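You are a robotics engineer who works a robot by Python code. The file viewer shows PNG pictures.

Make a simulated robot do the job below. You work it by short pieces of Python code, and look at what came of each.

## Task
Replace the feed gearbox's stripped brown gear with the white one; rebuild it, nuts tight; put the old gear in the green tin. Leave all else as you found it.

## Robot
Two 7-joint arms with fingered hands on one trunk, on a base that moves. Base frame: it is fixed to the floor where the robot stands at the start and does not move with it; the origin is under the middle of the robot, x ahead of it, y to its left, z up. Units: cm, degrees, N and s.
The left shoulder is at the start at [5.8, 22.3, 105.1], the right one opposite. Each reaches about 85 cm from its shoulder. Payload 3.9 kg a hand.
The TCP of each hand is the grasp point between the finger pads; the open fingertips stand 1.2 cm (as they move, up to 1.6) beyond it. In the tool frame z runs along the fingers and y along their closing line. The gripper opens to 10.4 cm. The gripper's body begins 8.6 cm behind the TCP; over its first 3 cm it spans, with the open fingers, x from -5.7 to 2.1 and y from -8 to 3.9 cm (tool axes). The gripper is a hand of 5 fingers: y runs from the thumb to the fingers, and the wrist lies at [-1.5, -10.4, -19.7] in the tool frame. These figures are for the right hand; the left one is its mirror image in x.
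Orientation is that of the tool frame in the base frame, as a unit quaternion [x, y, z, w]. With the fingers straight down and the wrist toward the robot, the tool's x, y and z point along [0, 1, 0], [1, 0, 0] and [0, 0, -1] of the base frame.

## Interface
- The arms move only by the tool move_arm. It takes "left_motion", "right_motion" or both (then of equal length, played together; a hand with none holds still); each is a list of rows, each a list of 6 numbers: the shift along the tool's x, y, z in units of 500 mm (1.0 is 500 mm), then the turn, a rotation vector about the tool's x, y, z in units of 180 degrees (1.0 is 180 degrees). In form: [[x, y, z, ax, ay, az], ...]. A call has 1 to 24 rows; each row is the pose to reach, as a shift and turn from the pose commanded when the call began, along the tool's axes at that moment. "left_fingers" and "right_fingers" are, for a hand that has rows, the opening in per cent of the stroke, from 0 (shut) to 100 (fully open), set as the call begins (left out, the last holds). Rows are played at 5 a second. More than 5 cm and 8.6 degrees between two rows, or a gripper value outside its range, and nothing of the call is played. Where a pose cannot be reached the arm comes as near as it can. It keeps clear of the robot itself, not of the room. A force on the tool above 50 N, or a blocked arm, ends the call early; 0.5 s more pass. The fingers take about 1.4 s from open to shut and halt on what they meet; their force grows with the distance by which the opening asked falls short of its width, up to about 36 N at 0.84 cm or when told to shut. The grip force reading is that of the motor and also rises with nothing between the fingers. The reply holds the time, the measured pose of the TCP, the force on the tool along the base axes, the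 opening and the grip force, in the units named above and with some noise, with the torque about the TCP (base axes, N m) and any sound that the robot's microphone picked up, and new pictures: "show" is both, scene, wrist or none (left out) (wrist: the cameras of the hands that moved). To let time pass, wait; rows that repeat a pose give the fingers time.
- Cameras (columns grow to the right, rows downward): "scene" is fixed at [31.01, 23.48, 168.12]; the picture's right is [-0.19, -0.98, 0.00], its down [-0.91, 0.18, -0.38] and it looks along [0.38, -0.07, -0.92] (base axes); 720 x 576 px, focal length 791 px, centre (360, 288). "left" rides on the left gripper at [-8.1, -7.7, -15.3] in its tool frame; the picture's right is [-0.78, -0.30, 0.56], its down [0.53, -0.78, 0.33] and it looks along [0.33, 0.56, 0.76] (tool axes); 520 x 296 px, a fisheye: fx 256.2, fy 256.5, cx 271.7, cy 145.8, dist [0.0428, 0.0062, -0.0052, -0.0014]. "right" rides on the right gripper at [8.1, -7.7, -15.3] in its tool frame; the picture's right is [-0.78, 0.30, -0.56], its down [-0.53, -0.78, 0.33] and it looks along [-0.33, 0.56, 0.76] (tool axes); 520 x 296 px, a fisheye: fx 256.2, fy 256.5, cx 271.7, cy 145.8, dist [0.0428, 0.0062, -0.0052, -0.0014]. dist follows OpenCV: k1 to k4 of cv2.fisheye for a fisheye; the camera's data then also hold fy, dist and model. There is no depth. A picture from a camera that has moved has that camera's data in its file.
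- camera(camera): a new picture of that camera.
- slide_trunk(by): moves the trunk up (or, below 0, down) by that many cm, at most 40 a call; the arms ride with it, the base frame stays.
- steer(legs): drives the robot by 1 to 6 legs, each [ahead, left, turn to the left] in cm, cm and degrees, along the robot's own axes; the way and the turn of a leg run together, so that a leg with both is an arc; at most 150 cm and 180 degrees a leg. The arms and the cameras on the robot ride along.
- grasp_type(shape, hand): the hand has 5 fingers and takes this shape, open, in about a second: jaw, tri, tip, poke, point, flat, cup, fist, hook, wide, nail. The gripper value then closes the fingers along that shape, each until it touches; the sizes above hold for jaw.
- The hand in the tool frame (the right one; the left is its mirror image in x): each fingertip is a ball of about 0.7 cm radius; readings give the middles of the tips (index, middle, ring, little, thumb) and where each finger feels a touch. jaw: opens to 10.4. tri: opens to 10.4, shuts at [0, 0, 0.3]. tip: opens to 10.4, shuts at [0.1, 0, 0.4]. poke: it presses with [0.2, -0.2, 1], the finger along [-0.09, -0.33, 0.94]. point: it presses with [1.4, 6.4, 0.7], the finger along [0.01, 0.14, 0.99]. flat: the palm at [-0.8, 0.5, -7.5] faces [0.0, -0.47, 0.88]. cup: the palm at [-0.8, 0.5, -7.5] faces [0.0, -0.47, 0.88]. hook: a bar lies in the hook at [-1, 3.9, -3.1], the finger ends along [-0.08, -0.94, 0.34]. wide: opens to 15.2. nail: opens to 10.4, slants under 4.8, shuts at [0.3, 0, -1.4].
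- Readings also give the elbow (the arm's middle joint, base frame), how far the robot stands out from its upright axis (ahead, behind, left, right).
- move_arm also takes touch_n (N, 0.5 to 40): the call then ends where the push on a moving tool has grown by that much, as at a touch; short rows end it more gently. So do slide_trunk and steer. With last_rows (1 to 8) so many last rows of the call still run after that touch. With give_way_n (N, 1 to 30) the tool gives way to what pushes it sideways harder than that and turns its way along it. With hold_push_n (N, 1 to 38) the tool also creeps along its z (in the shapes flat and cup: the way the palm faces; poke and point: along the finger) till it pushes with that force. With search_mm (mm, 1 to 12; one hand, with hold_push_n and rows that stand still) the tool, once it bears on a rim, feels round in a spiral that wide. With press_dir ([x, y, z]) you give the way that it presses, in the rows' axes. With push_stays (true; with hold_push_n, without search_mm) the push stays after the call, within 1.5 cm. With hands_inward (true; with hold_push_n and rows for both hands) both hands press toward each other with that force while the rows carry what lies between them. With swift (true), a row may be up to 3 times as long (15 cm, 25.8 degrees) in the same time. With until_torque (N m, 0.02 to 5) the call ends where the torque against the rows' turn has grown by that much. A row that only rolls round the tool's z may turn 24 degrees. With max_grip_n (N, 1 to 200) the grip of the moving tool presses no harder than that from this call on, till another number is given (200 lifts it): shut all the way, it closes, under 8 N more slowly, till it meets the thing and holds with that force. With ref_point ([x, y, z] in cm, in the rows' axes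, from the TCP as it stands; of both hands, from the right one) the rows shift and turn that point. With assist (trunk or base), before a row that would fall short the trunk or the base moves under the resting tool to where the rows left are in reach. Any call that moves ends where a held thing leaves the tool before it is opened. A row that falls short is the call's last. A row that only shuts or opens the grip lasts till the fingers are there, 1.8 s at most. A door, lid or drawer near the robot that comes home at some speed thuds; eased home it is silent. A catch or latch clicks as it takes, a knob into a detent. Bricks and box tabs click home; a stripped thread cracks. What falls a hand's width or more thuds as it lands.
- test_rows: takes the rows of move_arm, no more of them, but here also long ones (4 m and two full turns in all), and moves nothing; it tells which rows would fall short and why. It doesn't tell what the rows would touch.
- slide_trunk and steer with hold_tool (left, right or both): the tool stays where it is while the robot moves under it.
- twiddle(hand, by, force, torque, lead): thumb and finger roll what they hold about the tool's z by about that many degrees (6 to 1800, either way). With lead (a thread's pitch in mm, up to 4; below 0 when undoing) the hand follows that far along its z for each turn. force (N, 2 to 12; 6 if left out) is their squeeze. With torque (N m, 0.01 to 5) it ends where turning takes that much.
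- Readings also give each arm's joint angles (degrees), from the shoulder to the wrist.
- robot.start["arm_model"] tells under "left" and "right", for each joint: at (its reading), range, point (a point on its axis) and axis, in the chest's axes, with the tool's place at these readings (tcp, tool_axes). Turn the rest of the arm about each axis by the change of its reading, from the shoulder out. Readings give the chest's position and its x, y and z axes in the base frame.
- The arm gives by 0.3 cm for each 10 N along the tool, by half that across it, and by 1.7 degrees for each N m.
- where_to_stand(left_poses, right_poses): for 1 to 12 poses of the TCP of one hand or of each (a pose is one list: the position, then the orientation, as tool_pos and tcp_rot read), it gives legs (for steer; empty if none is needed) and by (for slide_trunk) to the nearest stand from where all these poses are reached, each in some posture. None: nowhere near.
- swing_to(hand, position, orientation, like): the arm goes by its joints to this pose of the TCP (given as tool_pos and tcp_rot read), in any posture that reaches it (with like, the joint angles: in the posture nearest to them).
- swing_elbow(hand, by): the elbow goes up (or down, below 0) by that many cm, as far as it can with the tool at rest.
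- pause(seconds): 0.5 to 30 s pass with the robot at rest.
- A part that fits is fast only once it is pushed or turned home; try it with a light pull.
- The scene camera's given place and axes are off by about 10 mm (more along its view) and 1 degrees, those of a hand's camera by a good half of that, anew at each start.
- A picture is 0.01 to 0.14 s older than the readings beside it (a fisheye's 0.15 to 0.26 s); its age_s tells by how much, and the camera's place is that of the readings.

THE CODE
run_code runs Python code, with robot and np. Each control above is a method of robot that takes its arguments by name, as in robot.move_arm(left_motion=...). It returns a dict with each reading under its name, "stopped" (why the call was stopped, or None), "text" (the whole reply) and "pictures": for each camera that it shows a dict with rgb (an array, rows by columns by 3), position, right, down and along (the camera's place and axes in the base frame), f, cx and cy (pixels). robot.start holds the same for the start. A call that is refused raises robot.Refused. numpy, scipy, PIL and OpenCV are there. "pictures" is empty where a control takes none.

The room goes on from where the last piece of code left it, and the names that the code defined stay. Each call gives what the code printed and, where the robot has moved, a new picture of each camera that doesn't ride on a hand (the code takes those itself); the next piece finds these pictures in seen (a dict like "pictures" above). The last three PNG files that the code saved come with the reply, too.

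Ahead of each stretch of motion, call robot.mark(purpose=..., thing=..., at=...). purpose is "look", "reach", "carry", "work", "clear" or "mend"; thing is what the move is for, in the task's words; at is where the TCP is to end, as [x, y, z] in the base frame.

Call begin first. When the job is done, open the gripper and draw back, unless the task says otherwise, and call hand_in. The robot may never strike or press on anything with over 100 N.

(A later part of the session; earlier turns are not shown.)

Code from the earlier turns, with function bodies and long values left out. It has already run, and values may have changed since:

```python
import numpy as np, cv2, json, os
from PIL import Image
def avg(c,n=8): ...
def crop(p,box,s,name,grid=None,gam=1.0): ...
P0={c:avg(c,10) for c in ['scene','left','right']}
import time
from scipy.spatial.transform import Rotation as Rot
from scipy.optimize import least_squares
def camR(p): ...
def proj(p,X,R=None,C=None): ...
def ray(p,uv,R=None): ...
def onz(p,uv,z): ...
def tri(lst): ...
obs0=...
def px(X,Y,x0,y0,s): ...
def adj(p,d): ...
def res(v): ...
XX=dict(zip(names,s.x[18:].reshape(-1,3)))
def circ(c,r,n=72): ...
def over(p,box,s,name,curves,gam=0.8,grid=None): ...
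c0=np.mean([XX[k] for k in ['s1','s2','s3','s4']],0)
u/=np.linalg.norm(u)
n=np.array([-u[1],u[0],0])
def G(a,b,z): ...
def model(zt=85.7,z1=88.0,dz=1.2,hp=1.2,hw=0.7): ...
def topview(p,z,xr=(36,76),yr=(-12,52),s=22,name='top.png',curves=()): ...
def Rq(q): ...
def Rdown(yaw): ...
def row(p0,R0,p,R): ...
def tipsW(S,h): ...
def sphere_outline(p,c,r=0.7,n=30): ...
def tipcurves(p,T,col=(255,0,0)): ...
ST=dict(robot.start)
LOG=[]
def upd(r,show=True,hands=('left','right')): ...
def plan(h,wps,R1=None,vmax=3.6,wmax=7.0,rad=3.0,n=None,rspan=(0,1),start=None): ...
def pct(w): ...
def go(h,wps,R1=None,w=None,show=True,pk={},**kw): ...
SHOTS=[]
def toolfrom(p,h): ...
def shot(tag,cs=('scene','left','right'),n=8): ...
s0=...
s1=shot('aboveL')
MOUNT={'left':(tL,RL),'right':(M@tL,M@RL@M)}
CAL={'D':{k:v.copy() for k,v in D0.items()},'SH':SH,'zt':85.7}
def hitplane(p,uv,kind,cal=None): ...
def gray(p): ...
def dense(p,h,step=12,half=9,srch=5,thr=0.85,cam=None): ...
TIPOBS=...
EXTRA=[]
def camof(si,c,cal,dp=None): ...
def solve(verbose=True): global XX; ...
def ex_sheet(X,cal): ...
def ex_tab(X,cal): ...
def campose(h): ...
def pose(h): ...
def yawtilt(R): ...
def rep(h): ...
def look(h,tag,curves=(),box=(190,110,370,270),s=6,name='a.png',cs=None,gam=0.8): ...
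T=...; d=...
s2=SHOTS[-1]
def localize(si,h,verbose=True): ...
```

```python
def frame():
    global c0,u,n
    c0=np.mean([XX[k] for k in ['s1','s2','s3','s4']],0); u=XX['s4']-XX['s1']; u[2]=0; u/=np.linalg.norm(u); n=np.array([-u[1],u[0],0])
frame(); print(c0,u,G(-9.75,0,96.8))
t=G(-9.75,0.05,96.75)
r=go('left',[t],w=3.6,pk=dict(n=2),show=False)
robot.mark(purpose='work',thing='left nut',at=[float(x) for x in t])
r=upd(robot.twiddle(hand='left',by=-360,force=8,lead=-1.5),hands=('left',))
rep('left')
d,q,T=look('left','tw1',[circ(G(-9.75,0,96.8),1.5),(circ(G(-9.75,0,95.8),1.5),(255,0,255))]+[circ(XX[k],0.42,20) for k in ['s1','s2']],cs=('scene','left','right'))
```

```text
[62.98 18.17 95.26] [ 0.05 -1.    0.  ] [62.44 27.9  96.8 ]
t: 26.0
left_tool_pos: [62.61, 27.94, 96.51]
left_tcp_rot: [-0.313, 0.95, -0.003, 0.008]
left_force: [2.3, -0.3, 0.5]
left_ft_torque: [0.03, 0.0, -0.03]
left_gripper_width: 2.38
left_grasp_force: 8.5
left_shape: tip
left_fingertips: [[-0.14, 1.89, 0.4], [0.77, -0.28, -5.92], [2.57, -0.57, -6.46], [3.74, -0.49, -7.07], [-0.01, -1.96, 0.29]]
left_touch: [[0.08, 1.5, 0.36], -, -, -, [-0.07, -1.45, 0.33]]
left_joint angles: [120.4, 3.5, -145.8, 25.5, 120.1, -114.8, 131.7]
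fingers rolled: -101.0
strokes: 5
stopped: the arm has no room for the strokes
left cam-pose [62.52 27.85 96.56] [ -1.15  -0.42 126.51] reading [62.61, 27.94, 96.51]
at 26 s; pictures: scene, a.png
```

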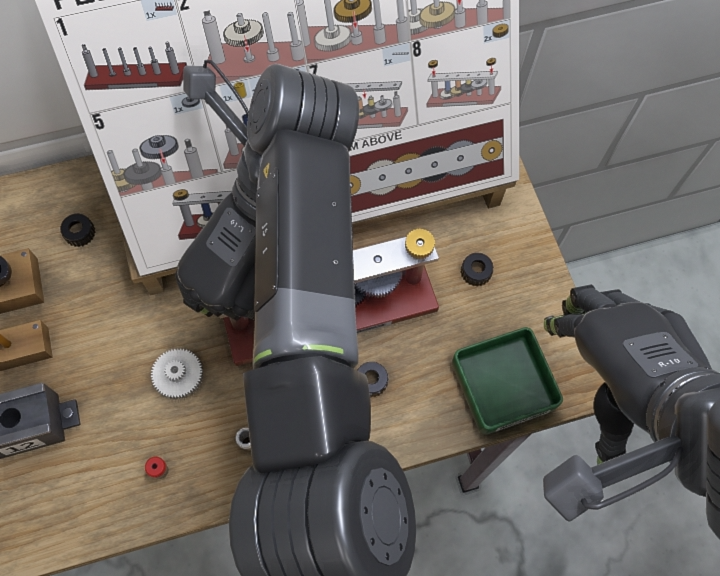

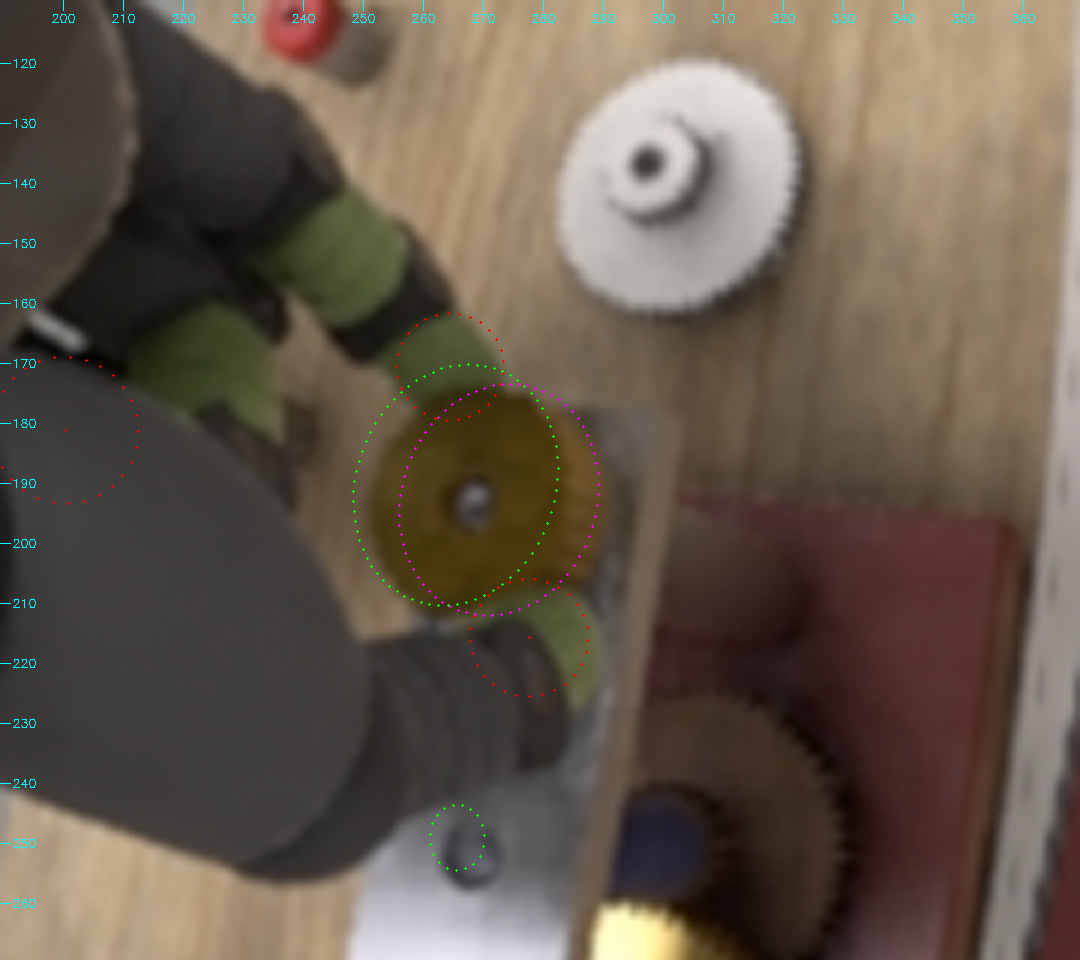

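```python
print(LOG[-1]['text']); print({k:v for k,v in LOG[-1].items() if not k.startswith(('left','right','text'))})
print(LOG[-2]['text'])
s3=SHOTS[-1]
crop(s3['left'],(0,0,520,296),3,'a.png',20)
a=crop(s3['right'],(60,0,260,130),6,None,20,0.7); b=crop(s0['right'],(60,0,260,130),6,None,20,0.7)
Image.fromarray(np.vstack([a,b])).save('b.png')
dd=np.abs(s3['scene']['rgb']-s0['scene']['rgb']).mean(-1); crop(np.repeat(dd[...,None]*4,3,-1),(140,200,520,400),3,'c.png')
```

```text
t: 26.0
left_tool_pos: [62.61, 27.94, 96.51]
left_tcp_rot: [-0.313, 0.95, -0.003, 0.008]
left_force: [2.3, -0.3, 0.5]
left_ft_torque: [0.03, 0.0, -0.03]
left_gripper_width: 2.38
left_grasp_force: 8.5
left_shape: tip
left_fingertips: [[-0.14, 1.89, 0.4], [0.77, -0.28, -5.92], [2.57, -0.57, -6.46], [3.74, -0.49, -7.07], [-0.01, -1.96, 0.29]]
left_touch: [[0.08, 1.5, 0.36], -, -, -, [-0.07, -1.45, 0.33]]
left_joint angles: [120.4, 3.5, -145.8, 25.5, 120.1, -114.8, 131.7]
left_elbow: [36.76, 23.3, 115.29]
right_tool_pos: [43.74, 0.92, 106.67]
right_tcp_rot: [0.707, 0.707, -0.002, 0.0]
right_force: [-1.0, -0.1, 0.3]
right_ft_torque: [0.02, 0.01, 0.02]
right_gripper_width: 10.37
right_grasp_force: 0.0
right_shape: jaw
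right_fingertips: [[0.58, 5.83, 0.34], [-1.1, 5.93, 0.46], [-2.87, 5.93, 0.0], [-4.28, 5.67, -1.94], [0.03, -5.96, 0.17]]
right_joint angles: [117.7, 14.5, -67.5, 106.6, -103.6, 111.4, -94.2]
right_elbow: [36.0, -28.75, 115.79]
trunk travel left (down, up): [-17.5, 21.6]
robot x, y, heading: [0.04, 0.11, 0.2]
stands out: [72.5, 42.3, 32.2, 35.1]
chest position: [2.17, 0.12, 105.68]
chest axes: [[0.9856, -0.0001, -0.1692], [0.0, 1.0, -0.0005], [0.1692, 0.0005, 0.9856]]
fingers rolled: -101.0
strokes: 5
stopped: the arm has no room for the strokes
{'stopped': 'the arm has no room for the strokes', 't': 26.0, 'trunk travel left (down, up)': [-17.5, 21.6], 'robot x, y, heading': [0.04, 0.11, 0.2], 'stands out': [72.5, 42.3, 32.2, 35.1], 'chest position': [2.17, 0.12, 105.68], 'chest axes': [[0.9856, -0.0001, -0.1692], [0.0, 1.0, -0.0005], [0.1692, 0.0005, 0.9856]], 'fingers rolled': -101.0, 'strokes': 5}
t: 6.3
left_tool_pos: [62.43, 27.81, 96.61]
left_tcp_rot: [0.686, 0.728, -0.001, 0.0]
left_force: [0.3, -1.2, -0.2]
left_ft_torque: [0.02, 0.03, 0.01]
left_gripper_width: 3.56
left_grasp_force: 0.1
left_shape: tip
left_fingertips: [[-0.03, 2.29, 0.38], [0.91, -0.38, -4.67], [2.55, -0.69, -5.57], [3.6, -0.81, -6.22], [-0.04, -2.28, 0.3]]
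left_joint angles: [87.9, 43.3, -49.8, 89.1, 55.0, -92.4, 35.8]
left_elbow: [30.6, 43.61, 101.12]
right_tool_pos: [43.73, 1.0, 106.66]
right_tcp_rot: [0.707, 0.707, -0.002, 0.0]
right_force: [0.3, -0.6, 0.0]
right_ft_torque: [-0.01, 0.0, 0.03]
right_gripper_width: 10.37
right_grasp_force: 0.0
right_shape: jaw
right_fingertips: [[0.58, 5.83, 0.34], [-1.1, 5.93, 0.46], [-2.87, 5.93, 0.0], [-4.28, 5.67, -1.94], [0.03, -5.96, 0.17]]
right_joint angles: [117.9, 14.4, -67.4, 106.4, -103.5, 111.5, -94.3]
right_elbow: [36.27, -28.67, 115.51]
left joints allow a turn about the tool's z of: [100.0, -120.0]
trunk travel left (down, up): [-17.5, 21.6]
robot x, y, heading: [0.04, 0.11, 0.2]
stands out: [67.4, 42.4, 51.8, 35.0]
chest position: [2.05, 0.13, 105.53]
chest axes: [[0.9853, -0.0002, -0.1711], [0.0, 1.0, -0.0013], [0.1711, 0.0012, 0.9853]]
at 26 s; pictures: a.png, b.png, c.png
```

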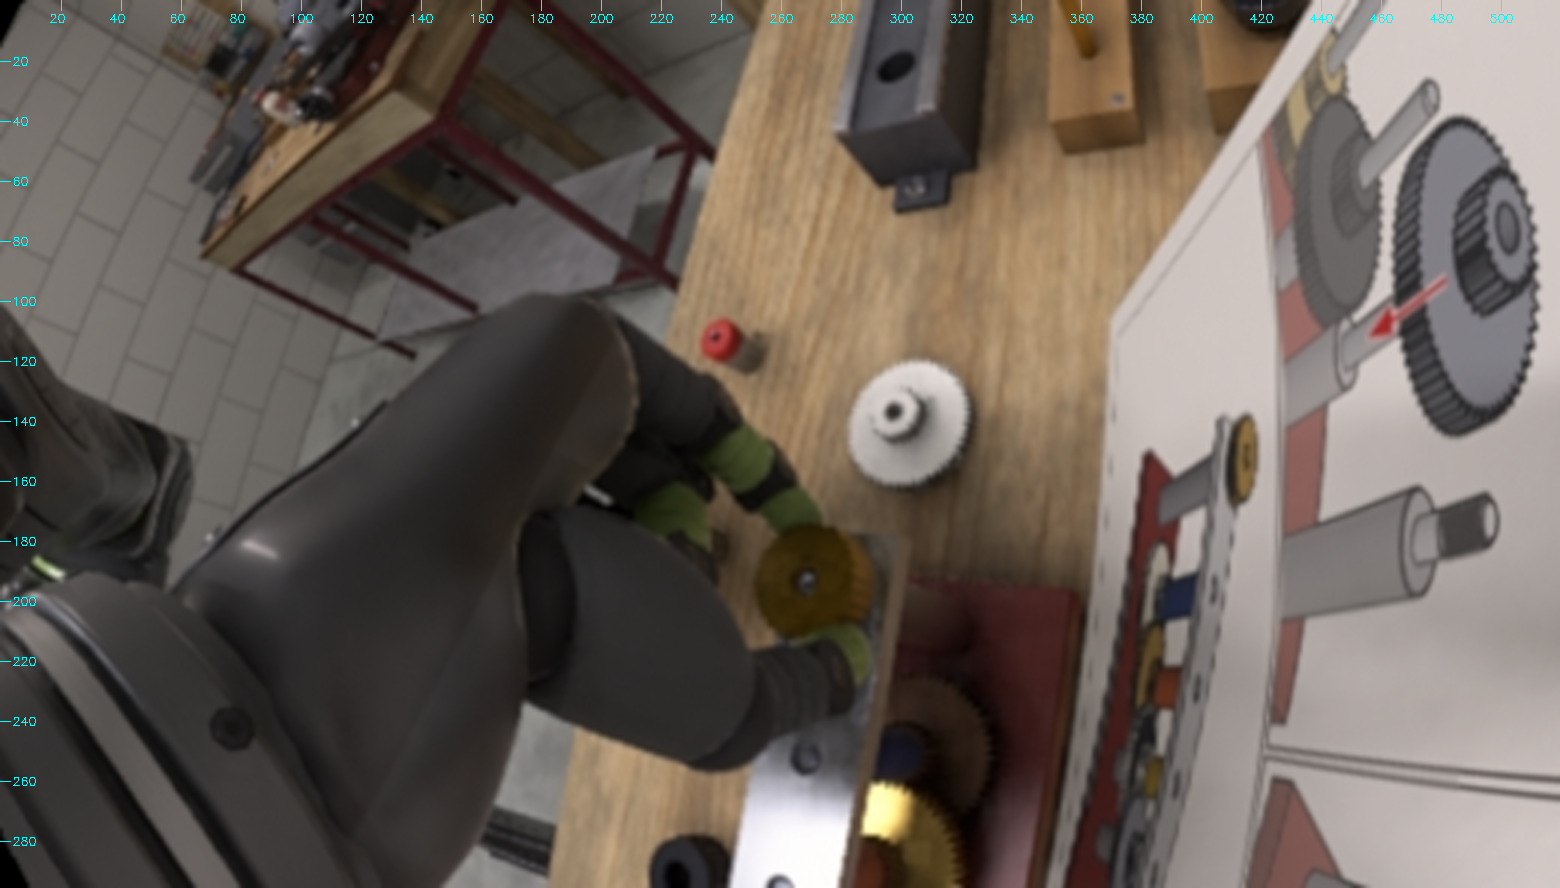

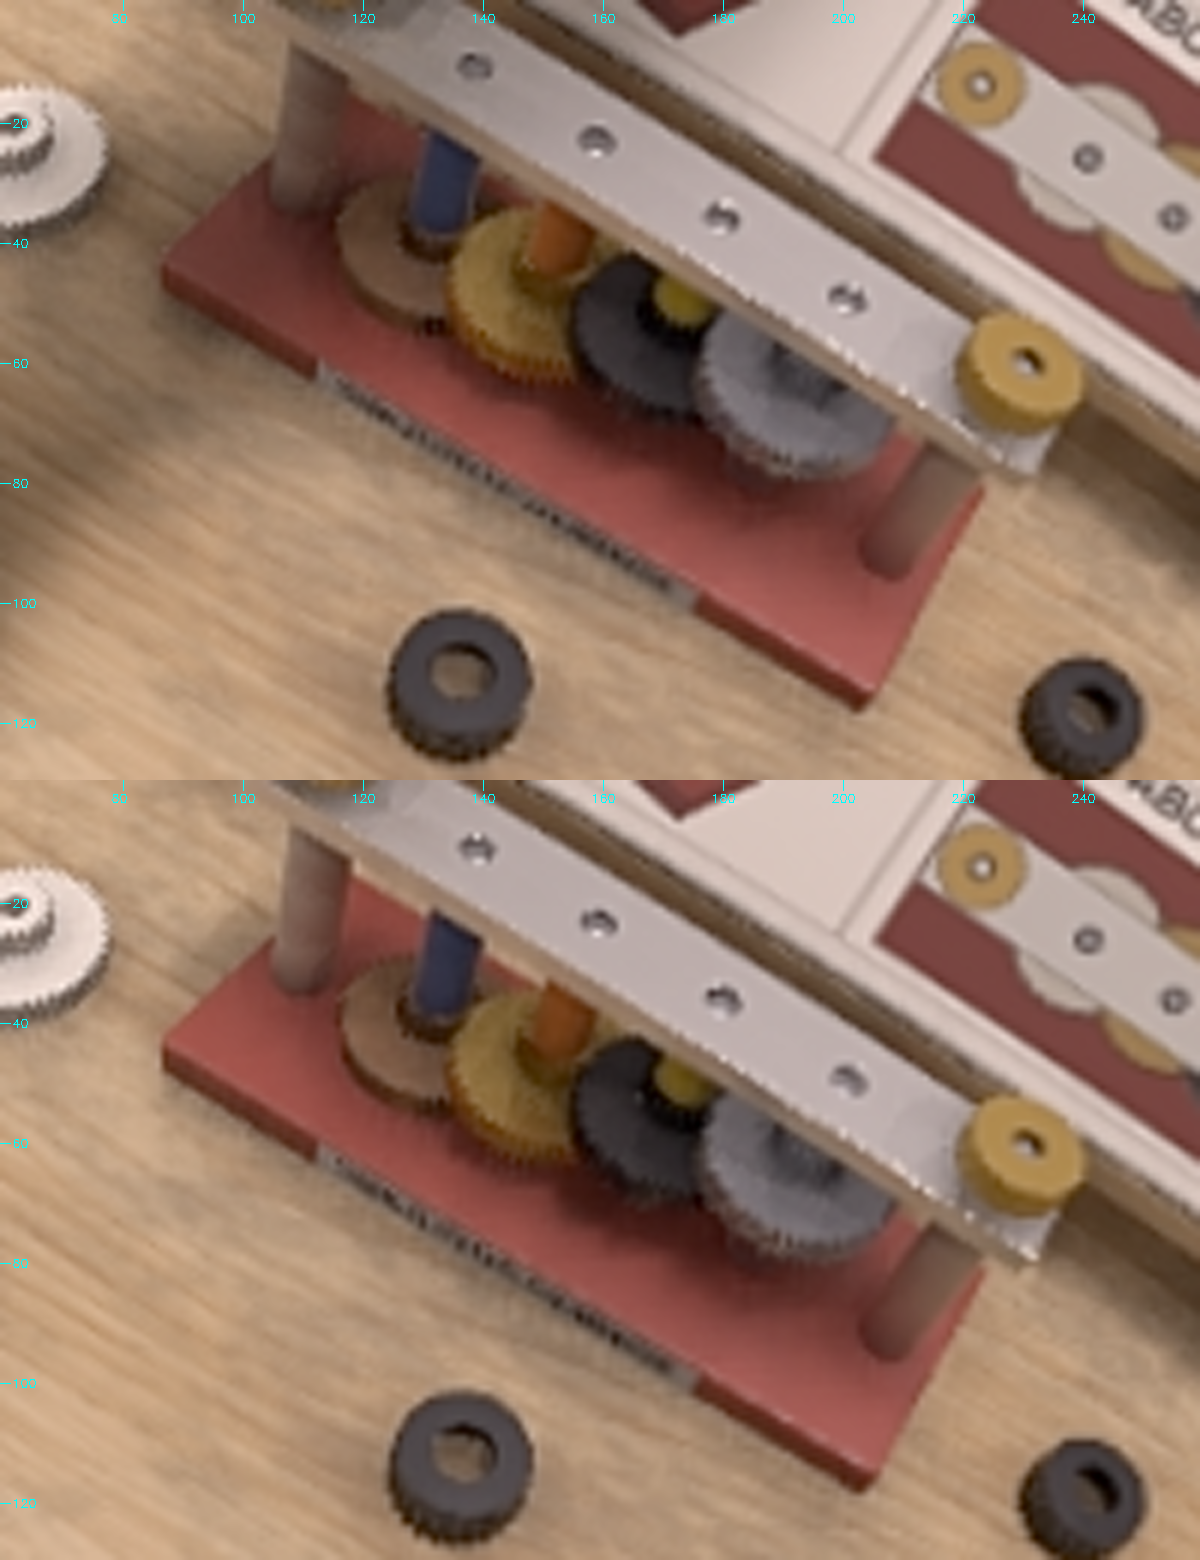

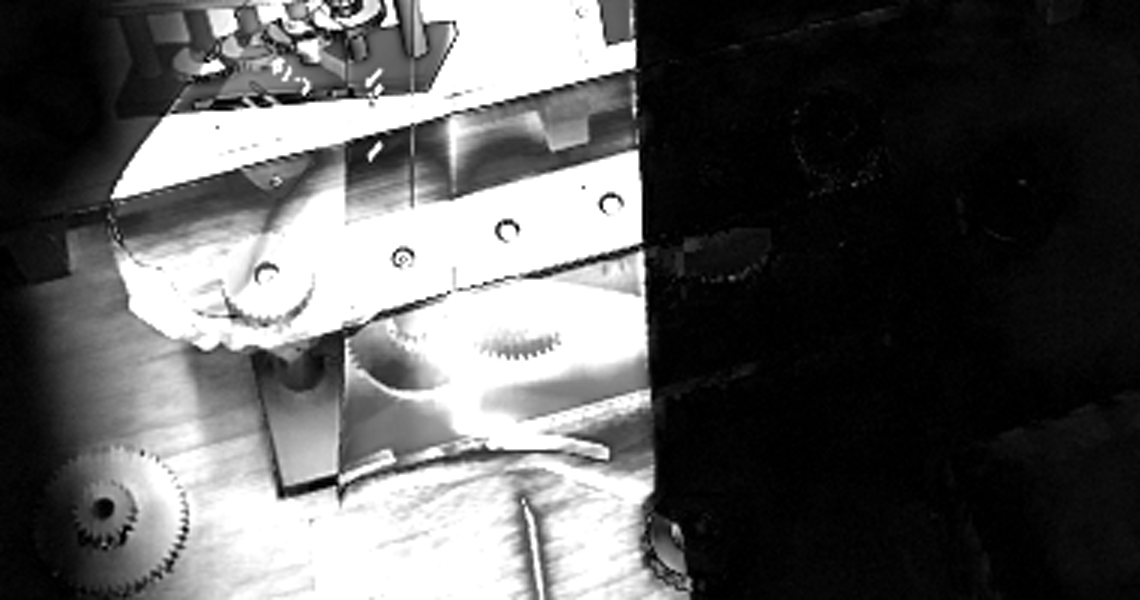

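```python
s3['obs']={'left':dict(wg=px(647,162,190,110,6),red=px(717,337,0,0,3),s1=px(472,858,190,110,6),q1=px(1245,459,0,0,3))}
solve(False)
s3['dense']={'left':dense(s3['left'],'left',cam=camof(3,'left',CAL),step=9,thr=0.8)}
solve(); frame()
q=camof(3,'left',CAL); pt,Rt=s3['left_pose']; T=pt+np.array(s3['st']['left_fingertips'])@Rt.T; print(T[[0,4]],G(-9.75,0,0))
a=over(q,(240,160,310,230),12,None,[circ(G(-9.75,0,96.8),1.47),(circ(G(-9.75,0,95.8),1.47),(255,0,255))],gam=0.6,grid=10)
b=over(camof(2,'left',CAL),(240,160,310,230),12,None,[circ(G(-9.75,0,96.8),1.47),(circ(G(-9.75,0,95.8),1.47),(255,0,255))],gam=0.6,grid=10)
Image.fromarray(np.hstack([a,b])).save('a.png')
```

```text
0 scene rms 0.19 {'pFL': [0.8, -0.4]}
0 left rms 0.16 {}
0 right rms 0.29 {'bFR': [1.1, 0.7], 't2': [1.1, 0.1]}
1 left rms 0.20 {'q1': [-0.6, 0.1]}
2 left rms 0.39 {'wg': [-0.5, -1.2], 'pFL': [-0.8, 0.5]}
3 left rms 0.10 {}
0 left sheet 31 med 0.05
0 left table 119 med 0.03
0 right sheet 68 med 0.07
0 right table 88 med 0.05
1 left sheet 359 med 0.04
1 left table 77 med 0.03
2 left sheet 265 med 0.07
2 left table 76 med 0.08
3 left sheet 237 med 0.13
3 left table 39 med 0.05
tip 0 left 0 [-0.63  0.52]
tip 0 left 1 [-2.17 -0.1 ]
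tip 0 left 2 [-0.77  1.4 ]
tip 0 left 4 [-4.08 -0.65]
tip 0 right 0 [-0.64  1.1 ]
tip 0 right 1 [-0.73  0.34]
tip 0 right 2 [0.34 1.36]
tip 0 right 4 [-0.23  0.  ]
tip 1 left 0 [-0.39  0.59]
D {'scene': array([ 0.2 , -0.85,  0.13, -0.31,  1.62,  1.4 ]), 'left': array([ 0.02, -0.09,  0.02, -0.28,  0.51, -0.09]), 'right': array([ 0.48, -0.73,  0.37, -0.05, -0.07,  0.19])} zt 85.98125404765257 [71.18 -0.06  0.58]
dp {(0, 'left'): array([-0.01,  0.03,  0.  , -0.04, -0.06,  0.03]), (0, 'right'): array([ 0.01, -0.02,  0.  ,  0.01,  0.  ,  0.  ]), (1, 'left'): array([ 0.11, -0.01,  0.06,  0.  ,  0.03, -0.08]), (2, 'left'): array([ 0.02,  0.  , -0.01,  0.01,  0.06, -0.02]), (3, 'left'): array([-0.04, -0.08, -0.04,  0.03, -0.  ,  0.05])}
sdD [0.1  0.09 0.19 0.05 0.08 0.15 0.07 0.06 0.1  0.1  0.07 0.13 0.1  0.1  0.13 0.15 0.1  0.14]
sd s2 [0.06 0.06 0.12]
nL [62.48 27.91 96.72]
s1 [62.81 23.51 95.11]
s2 [63.   19.92 95.11]
s3 [63.21 16.33 95.11]
s4 [63.41 12.72 95.11]
nR [63.67  8.36 96.62]
bFL [58.33 29.26 87.3 ]
bFR [59.72  6.5  87.31]
wg [58.78 35.52 87.98]
[4.413, 3.597, 3.592, 3.613, 4.366, 22.798]
[[61.52 29.46 96.14]
 [63.7  26.28 96.3 ]] [62.57 27.85  0.  ]
at 26 s; pictures: a.png
```

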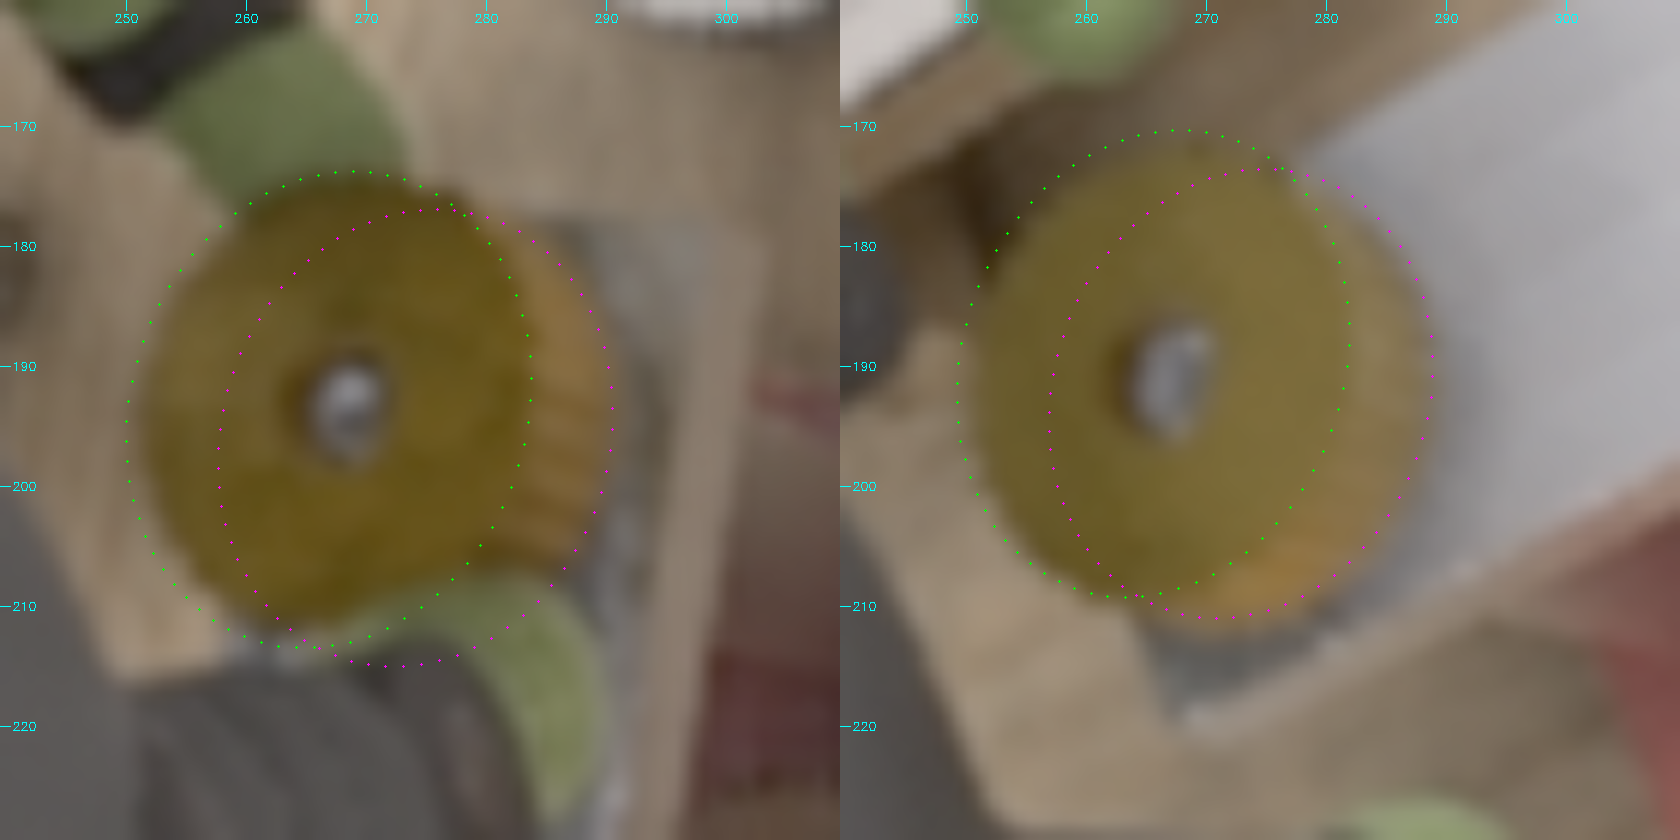

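```python
import re
def cmdpose(h,n=8):
    rng=np.random.default_rng(1); A=[];B=[]; ft=np.array(ST[h+'_fingertips'])
    for i in range(n):
        t=rng.normal(size=3); t*=70/np.linalg.norm(t)
        r=robot.test_rows(**{h+'_motion':[[*map(float,t/50),0,0,0]]})
        m=re.search(h+r' fingertips at the last pose.*?: (\[\[.*?\]\])',r['text']); W=np.array(json.loads(m.group(1)))
        A+=list(t+ft); B+=list(W)
    A=np.array(A);B=np.array(B); ca,cb=A.mean(0),B.mean(0)
    R=Rot.align_vectors(B-cb,A-ca)[0].as_matrix(); p=cb-R@ca
    return p,R,np.abs(A@R.T+p-B).max()
t0=time.time(); p,R,e=cmdpose('left'); print(p,yawtilt(R),e,time.time()-t0); rep('left')
p_,R_,e=cmdpose('right'); print(p_,yawtilt(R_),e); rep('right')
r=robot.test_rows(left_motion=[[0,0,0,0,0,a/180] for a in [30,60,90,120,150,179]]); print(r['text'],r.keys())
```

```text
[62.51 27.96 96.52] [ -1.11  -0.61 126.37] 0.14829311230930387 5.696746110916138
left cam-pose [62.52 27.85 96.56] [ -1.15  -0.42 126.51] reading [62.61, 27.94, 96.51]
[ 43.54   0.91 106.88] [-0.02  0.04  0.04] 0.10854388650297153
right cam-pose [ 43.62   0.95 106.68] [-0.11  0.16 -0.06] reading [43.74, 0.92, 106.67]
every row is in reach
left fingertips at the last pose, as now bent (base frame): [[63.6, 26.4, 96.1], [62.9, 28.7, 102.4], [64.1, 29.9, 103.0], [65.0, 30.6, 103.7], [61.3, 29.6, 96.2]] dict_keys(['stopped', 'text', 'every row is in reach', 'left fingertips at the last pose, as now bent (base frame)', 'pictures'])
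at 26 s; pictures: scene
```

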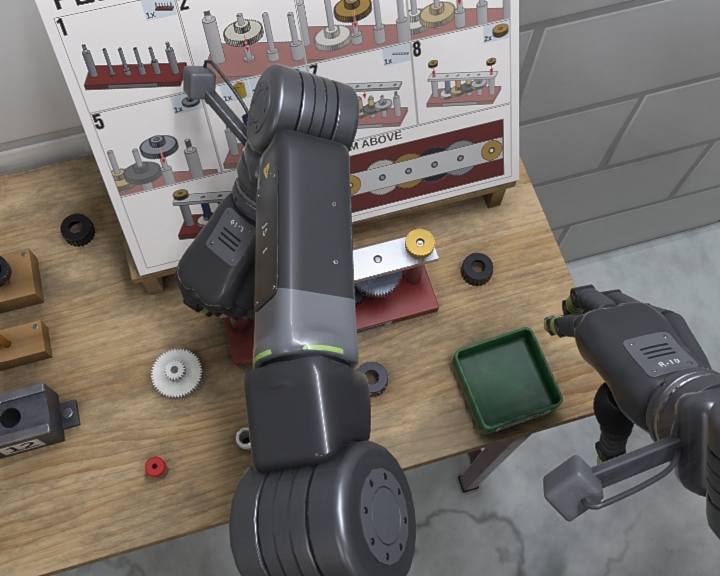

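```python
CMD={'left':(p,R),'right':(p_,R_)}
def rows_to(h,poses):
    p0,R0=CMD[h]; return [[float(z) for z in row(p0,R0,p,R)] for p,R in poses]
def run(poses,w=None,show=False,**kw):
    # poses: {hand:[(p,R),...]}
    a={}; N=max(len(v) for v in poses.values())
    for h,ps in poses.items():
        ps=list(ps)+[ps[-1]]*(N-len(ps)); a[h+'_motion']=rows_to(h,ps)
        if w and w.get(h) is not None: a[h+'_fingers']=pct(w[h])
    r=upd(robot.move_arm(**a,**kw),show,tuple(poses))
    special=r['stopped'] or any(k in kw for k in ['hold_push_n','give_way_n','search_mm']) or 'short' in r['text']
    for h,ps in poses.items(): CMD[h]=cmdpose(h)[:2] if special else (np.array(ps[-1][0],float),ps[-1][1])
    if not show: brief(r,tuple(poses))
    return r
KNOWN=('t','left_','right_','trunk','robot x','stands','chest','left joints','right joints')
def brief(r,hands):
    ex=[l for l in r['text'].split('\n') if not (l.startswith(KNOWN[1:]) or l.startswith('t:'))]
    for h in hands:
        p,R=campose(h)
        print('t',r['t'],h,p,yawtilt(R),'F',r[h+'_force'],'T',r[h+'_ft_torque'],'w',r[h+'_gripper_width'],'g',r[h+'_grasp_force'],*[f'{k}={v}' for k,v in r.items() if k.startswith(h) and ('mean' in k or 'touch' in k)])
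    if ex: print('   ',ex)
def ease(n,a=0.25):
    tt=np.linspace(0,1,401); v=np.clip(np.minimum(tt,1-tt)/a,0.1,1); f=np.cumsum(v); f=(f-f[0])/(f[-1]-f[0]); return np.interp(np.arange(1,n+1)/n,tt,f)
def roll(h,p1,yaw1,step=20,hold0=0,hold1=0):
    p0,R0=CMD[h]; y0=np.degrees(np.arctan2(R0[1,1],R0[0,1])); n=int(np.ceil(abs(yaw1-y0)/step*1.3))
    return [(p0,R0)]*hold0+[(p0+(np.array(p1)-p0)*f,Rdown(y0+(yaw1-y0)*f)) for f in ease(n)]+[(np.array(p1,float),Rdown(yaw1))]*hold1
NL=G(-9.75,0,96.65); print(NL)
robot.mark(purpose='work',thing='left nut',at=[float(x) for x in NL])
ps=[(NL,Rdown(125))]; CMDs=CMD['left']; CMD['left']=ps[0]; ps+=roll('left',NL,-50,step=18); CMD['left']=CMDs
r=run({'left':ps},{'left':3.7}); print(r['left_joint angles'],r['left_fingertips'])
def nutcurves(c,ztop,r=1.43): return [circ([c[0],c[1],ztop],r),(circ([c[0],c[1],ztop-1],r),(255,0,255)),circ([c[0],c[1],ztop],0.4,20)]
d,q,T=look('left','back1',nutcurves(NL,96.62),box=(230,140,330,240),s=9,gam=0.7); print(T[[0,4]])
```

```text
[62.57 27.85 96.65]
t 29.1 left [62.75 27.87 96.71] [  0.04  -0.1  -50.1 ] F [-0.5, -0.7, 0.4] T [0.0, 0.0, 0.02] w 3.92 g 0.1
[118.8, 47.9, -101.5, 68.9, 120.0, -65.1, -32.8] [[-0.06, 2.53, 0.47], [0.86, -0.36, -4.78], [2.38, -0.71, -5.48], [3.64, -0.81, -6.1], [-0.05, -2.65, 0.33]]
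[[64.32 25.89 96.24]
 [61.01 29.87 96.37]]
at 29 s; pictures: scene, a.png
```

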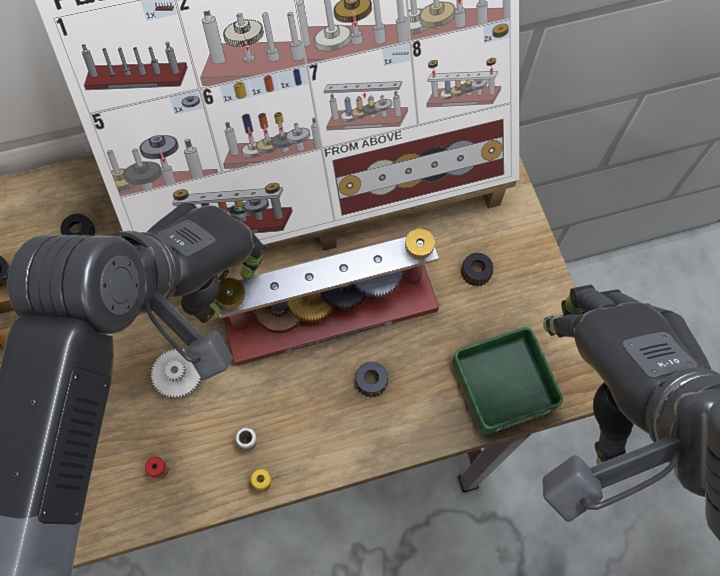

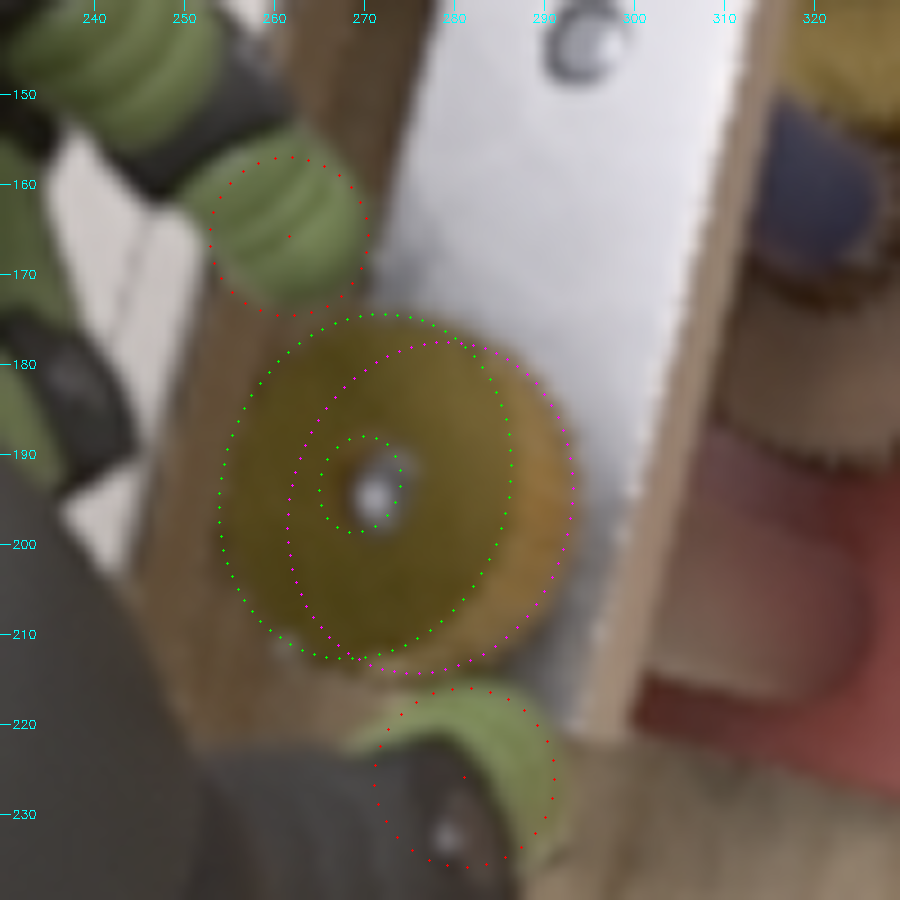

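```python
si=len(SHOTS)-1
SHOTS[si]['dense']={'left':dense(SHOTS[si]['left'],'left',cam=camof(si,'left',CAL),step=9,thr=0.8)}
solve(False); frame(); print(CAL['D'],CAL['zt'],c0,u,CAL['dp'][si,'left'])
NL=G(-9.75,0,96.6); print(NL)
r=run({'left':[(NL+[-0.05,0,0],Rdown(-50))]},{'left':0},max_grip_n=14); print(r['left_fingertips'])
r=run({'left':roll('left',NL+[0,0,0.05],80,step=16)},until_torque=0.8); print(r['left_joint angles'],r['left_fingertips'])
d,q,T=look('left','fw1',nutcurves(NL,96.62),box=(230,140,330,240),s=9,gam=0.7,cs=('scene','left','right')); print(T[[0,4]])
```

```text
{'scene': array([ 0.18, -0.84,  0.14, -0.31,  1.62,  1.41]), 'left': array([ 0.02, -0.1 ,  0.04, -0.31,  0.48, -0.11]), 'right': array([ 0.46, -0.73,  0.37, -0.05, -0.05,  0.19])} 85.94279626623384 [63.11 18.13 95.08] [ 0.05 -1.    0.  ] [-0.03 -0.18 -0.02 -0.78 -0.35 -1.23]
[62.57 27.86 96.6 ]
t 30.8 left [62.71 28.   96.61] [ -0.03  -0.09 -50.09] F [-0.7, 0.0, 0.7] T [0.05, 0.0, -0.02] w 2.6 g 14.1 left_touch=[[-0.07, 1.39, 0.31], None, None, None, [0.06, -1.49, 0.31]]
[[-0.17, 1.77, 0.28], [0.92, -0.45, -5.41], [2.49, -0.72, -6.16], [3.62, -0.82, -6.74], [0.04, -1.95, 0.37]]
t 33.5 left [62.33 27.98 96.82] [ 0.41  0.13 80.01] F [-1.1, 2.6, 0.3] T [0.0, -0.02, -0.02] w 2.67 g 14.5 left_touch=[[-0.17, 1.54, 0.34], None, None, None, [0.14, -1.41, 0.17]]
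[128.5, 23.1, -122.1, 67.5, 88.3, -99.6, 114.0] [[-0.18, 1.94, 0.4], [0.92, -0.35, -5.83], [2.42, -0.46, -6.59], [3.65, -0.55, -6.99], [0.01, -1.84, 0.24]]
[[62.84 29.86 96.42]
 [62.   26.17 96.57]]
at 34 s; pictures: scene, a.png
```

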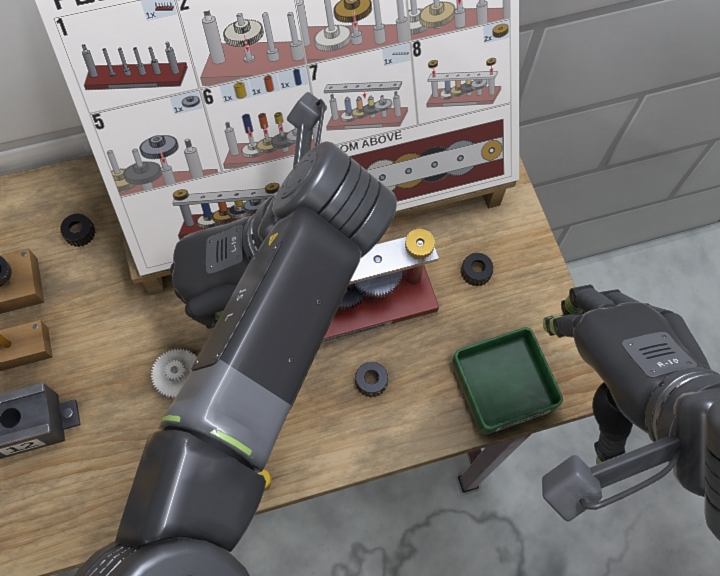

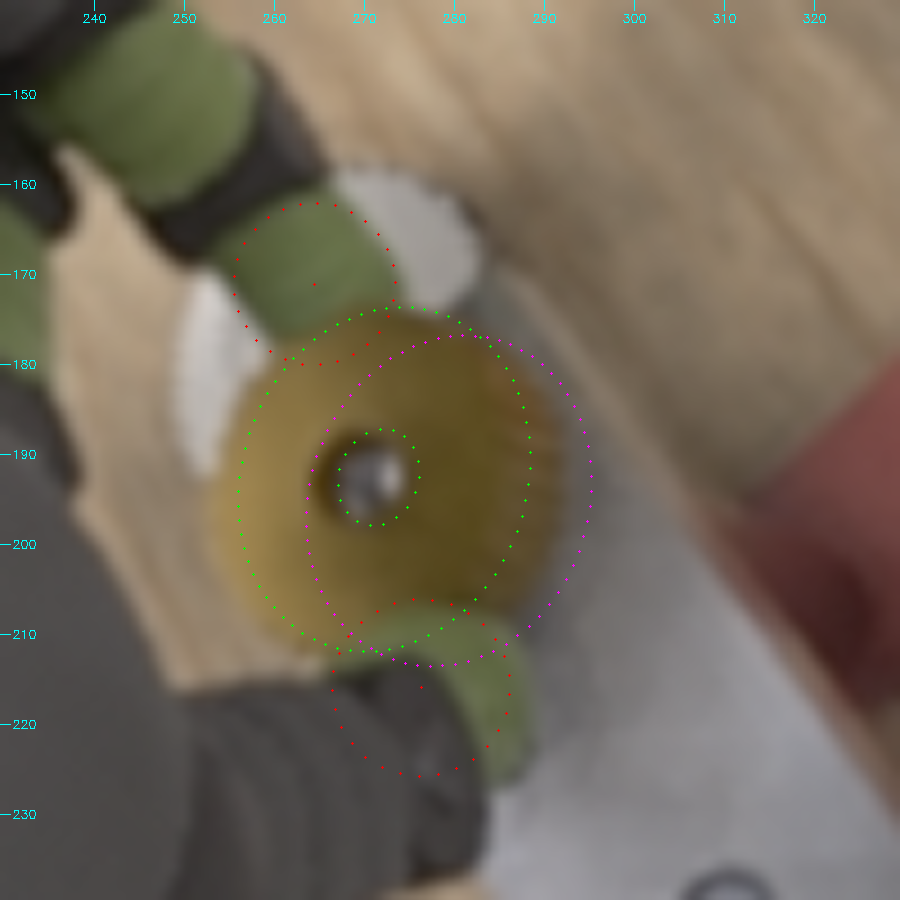

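```python
SHOTS[4]['dense']={}; CAL['dp'].pop((4,'left'),None); solve(False); frame(); NL=G(-9.75,0,96.6); print(NL,CAL['D']['left'])
def loc(si,h,verbose=True):
    s_=SHOTS[si]; v=np.zeros(6); sc=adj(P0['scene'],CAL['D']['scene'])
    for it,sr in enumerate([8,3]):
        dn=dense(s_[h],h,cam=adj(s_[h],CAL['D'][h]+v),step=10,thr=0.8,srch=sr)
        if len(dn)<8: print('few matches',len(dn)); break
        X=np.array([hitplane(sc,d[1],d[0]) for d in dn]); uv=np.array([d[2] for d in dn]); Wt=np.array([d[3] for d in dn])
        f=lambda v:np.r_[(np.einsum('nij,nj->ni',Wt,proj(adj(s_[h],CAL['D'][h]+v),X)-uv)/0.2).ravel(),v/np.array([.15,.15,.15,.4,.4,.4])]
        o=least_squares(f,v,loss='soft_l1'); o=least_squares(f,o.x,loss='cauchy'); v=o.x
    CAL['dp'][si,h]=v
    q=adj(s_[h],CAL['D'][h]+v)
    # tool pose from the localized camera
    t,Rm=MOUNT[h]; D=CAL['D'][h]; Rm2=Rm@Rot.from_rotvec(np.radians(D[3:])).as_matrix(); t2=t+Rm@D[:3]
    Rt=camR(q)@Rm2.T; pt=q['position']-Rt@t2; s_[h+'_loc']=(pt,Rt)
    if verbose: print('loc',si,h,len(dn),'dp',v,'tool',pt,yawtilt(Rt))
    return q,pt,Rt
q,pt,Rt=loc(5,'left')
a=over(q,(240,160,310,230),11,None,nutcurves(NL,96.6),gam=0.6,grid=10)
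r=run({'left':roll('left',NL+[-0.1,-0.05,0.15],-50,step=18,hold0=1,hold1=1)},{'left':3.7})
d=shot('back2',('scene','left')); q,pt,Rt=loc(len(SHOTS)-1,'left')
b=over(q,(240,160,310,230),11,None,nutcurves(NL,96.6),gam=0.6,grid=10)
Image.fromarray(np.hstack([a,b])).save('a.png')
ims=[over(camof(i,'scene',CAL),(205,270,255,320),10,None,nutcurves(NL,96.6),gam=0.7) for i in [0,len(SHOTS)-1]]
Image.fromarray(np.hstack(ims)).save('b.png')
```

```text
[62.57 27.85 96.6 ] [ 0.02 -0.09  0.02 -0.28  0.51 -0.09]
loc 5 left 279 dp [ 0.1  -0.09 -0.01 -0.1   0.08  0.05] tool [62.45 27.95 96.78] [ 0.31  0.24 80.01]
t 37.2 left [62.62 27.86 96.73] [ -0.19   0.03 -50.18] F [1.7, -0.2, -0.3] T [0.01, 0.0, -0.01] w 3.73 g 0.1
loc 6 left 462 dp [-0.06  0.02 -0.09  0.03  0.07  0.05] tool [62.6  27.9  96.81] [ -0.21   0.08 -50.26]
at 37 s; pictures: scene, a.png, b.png
```

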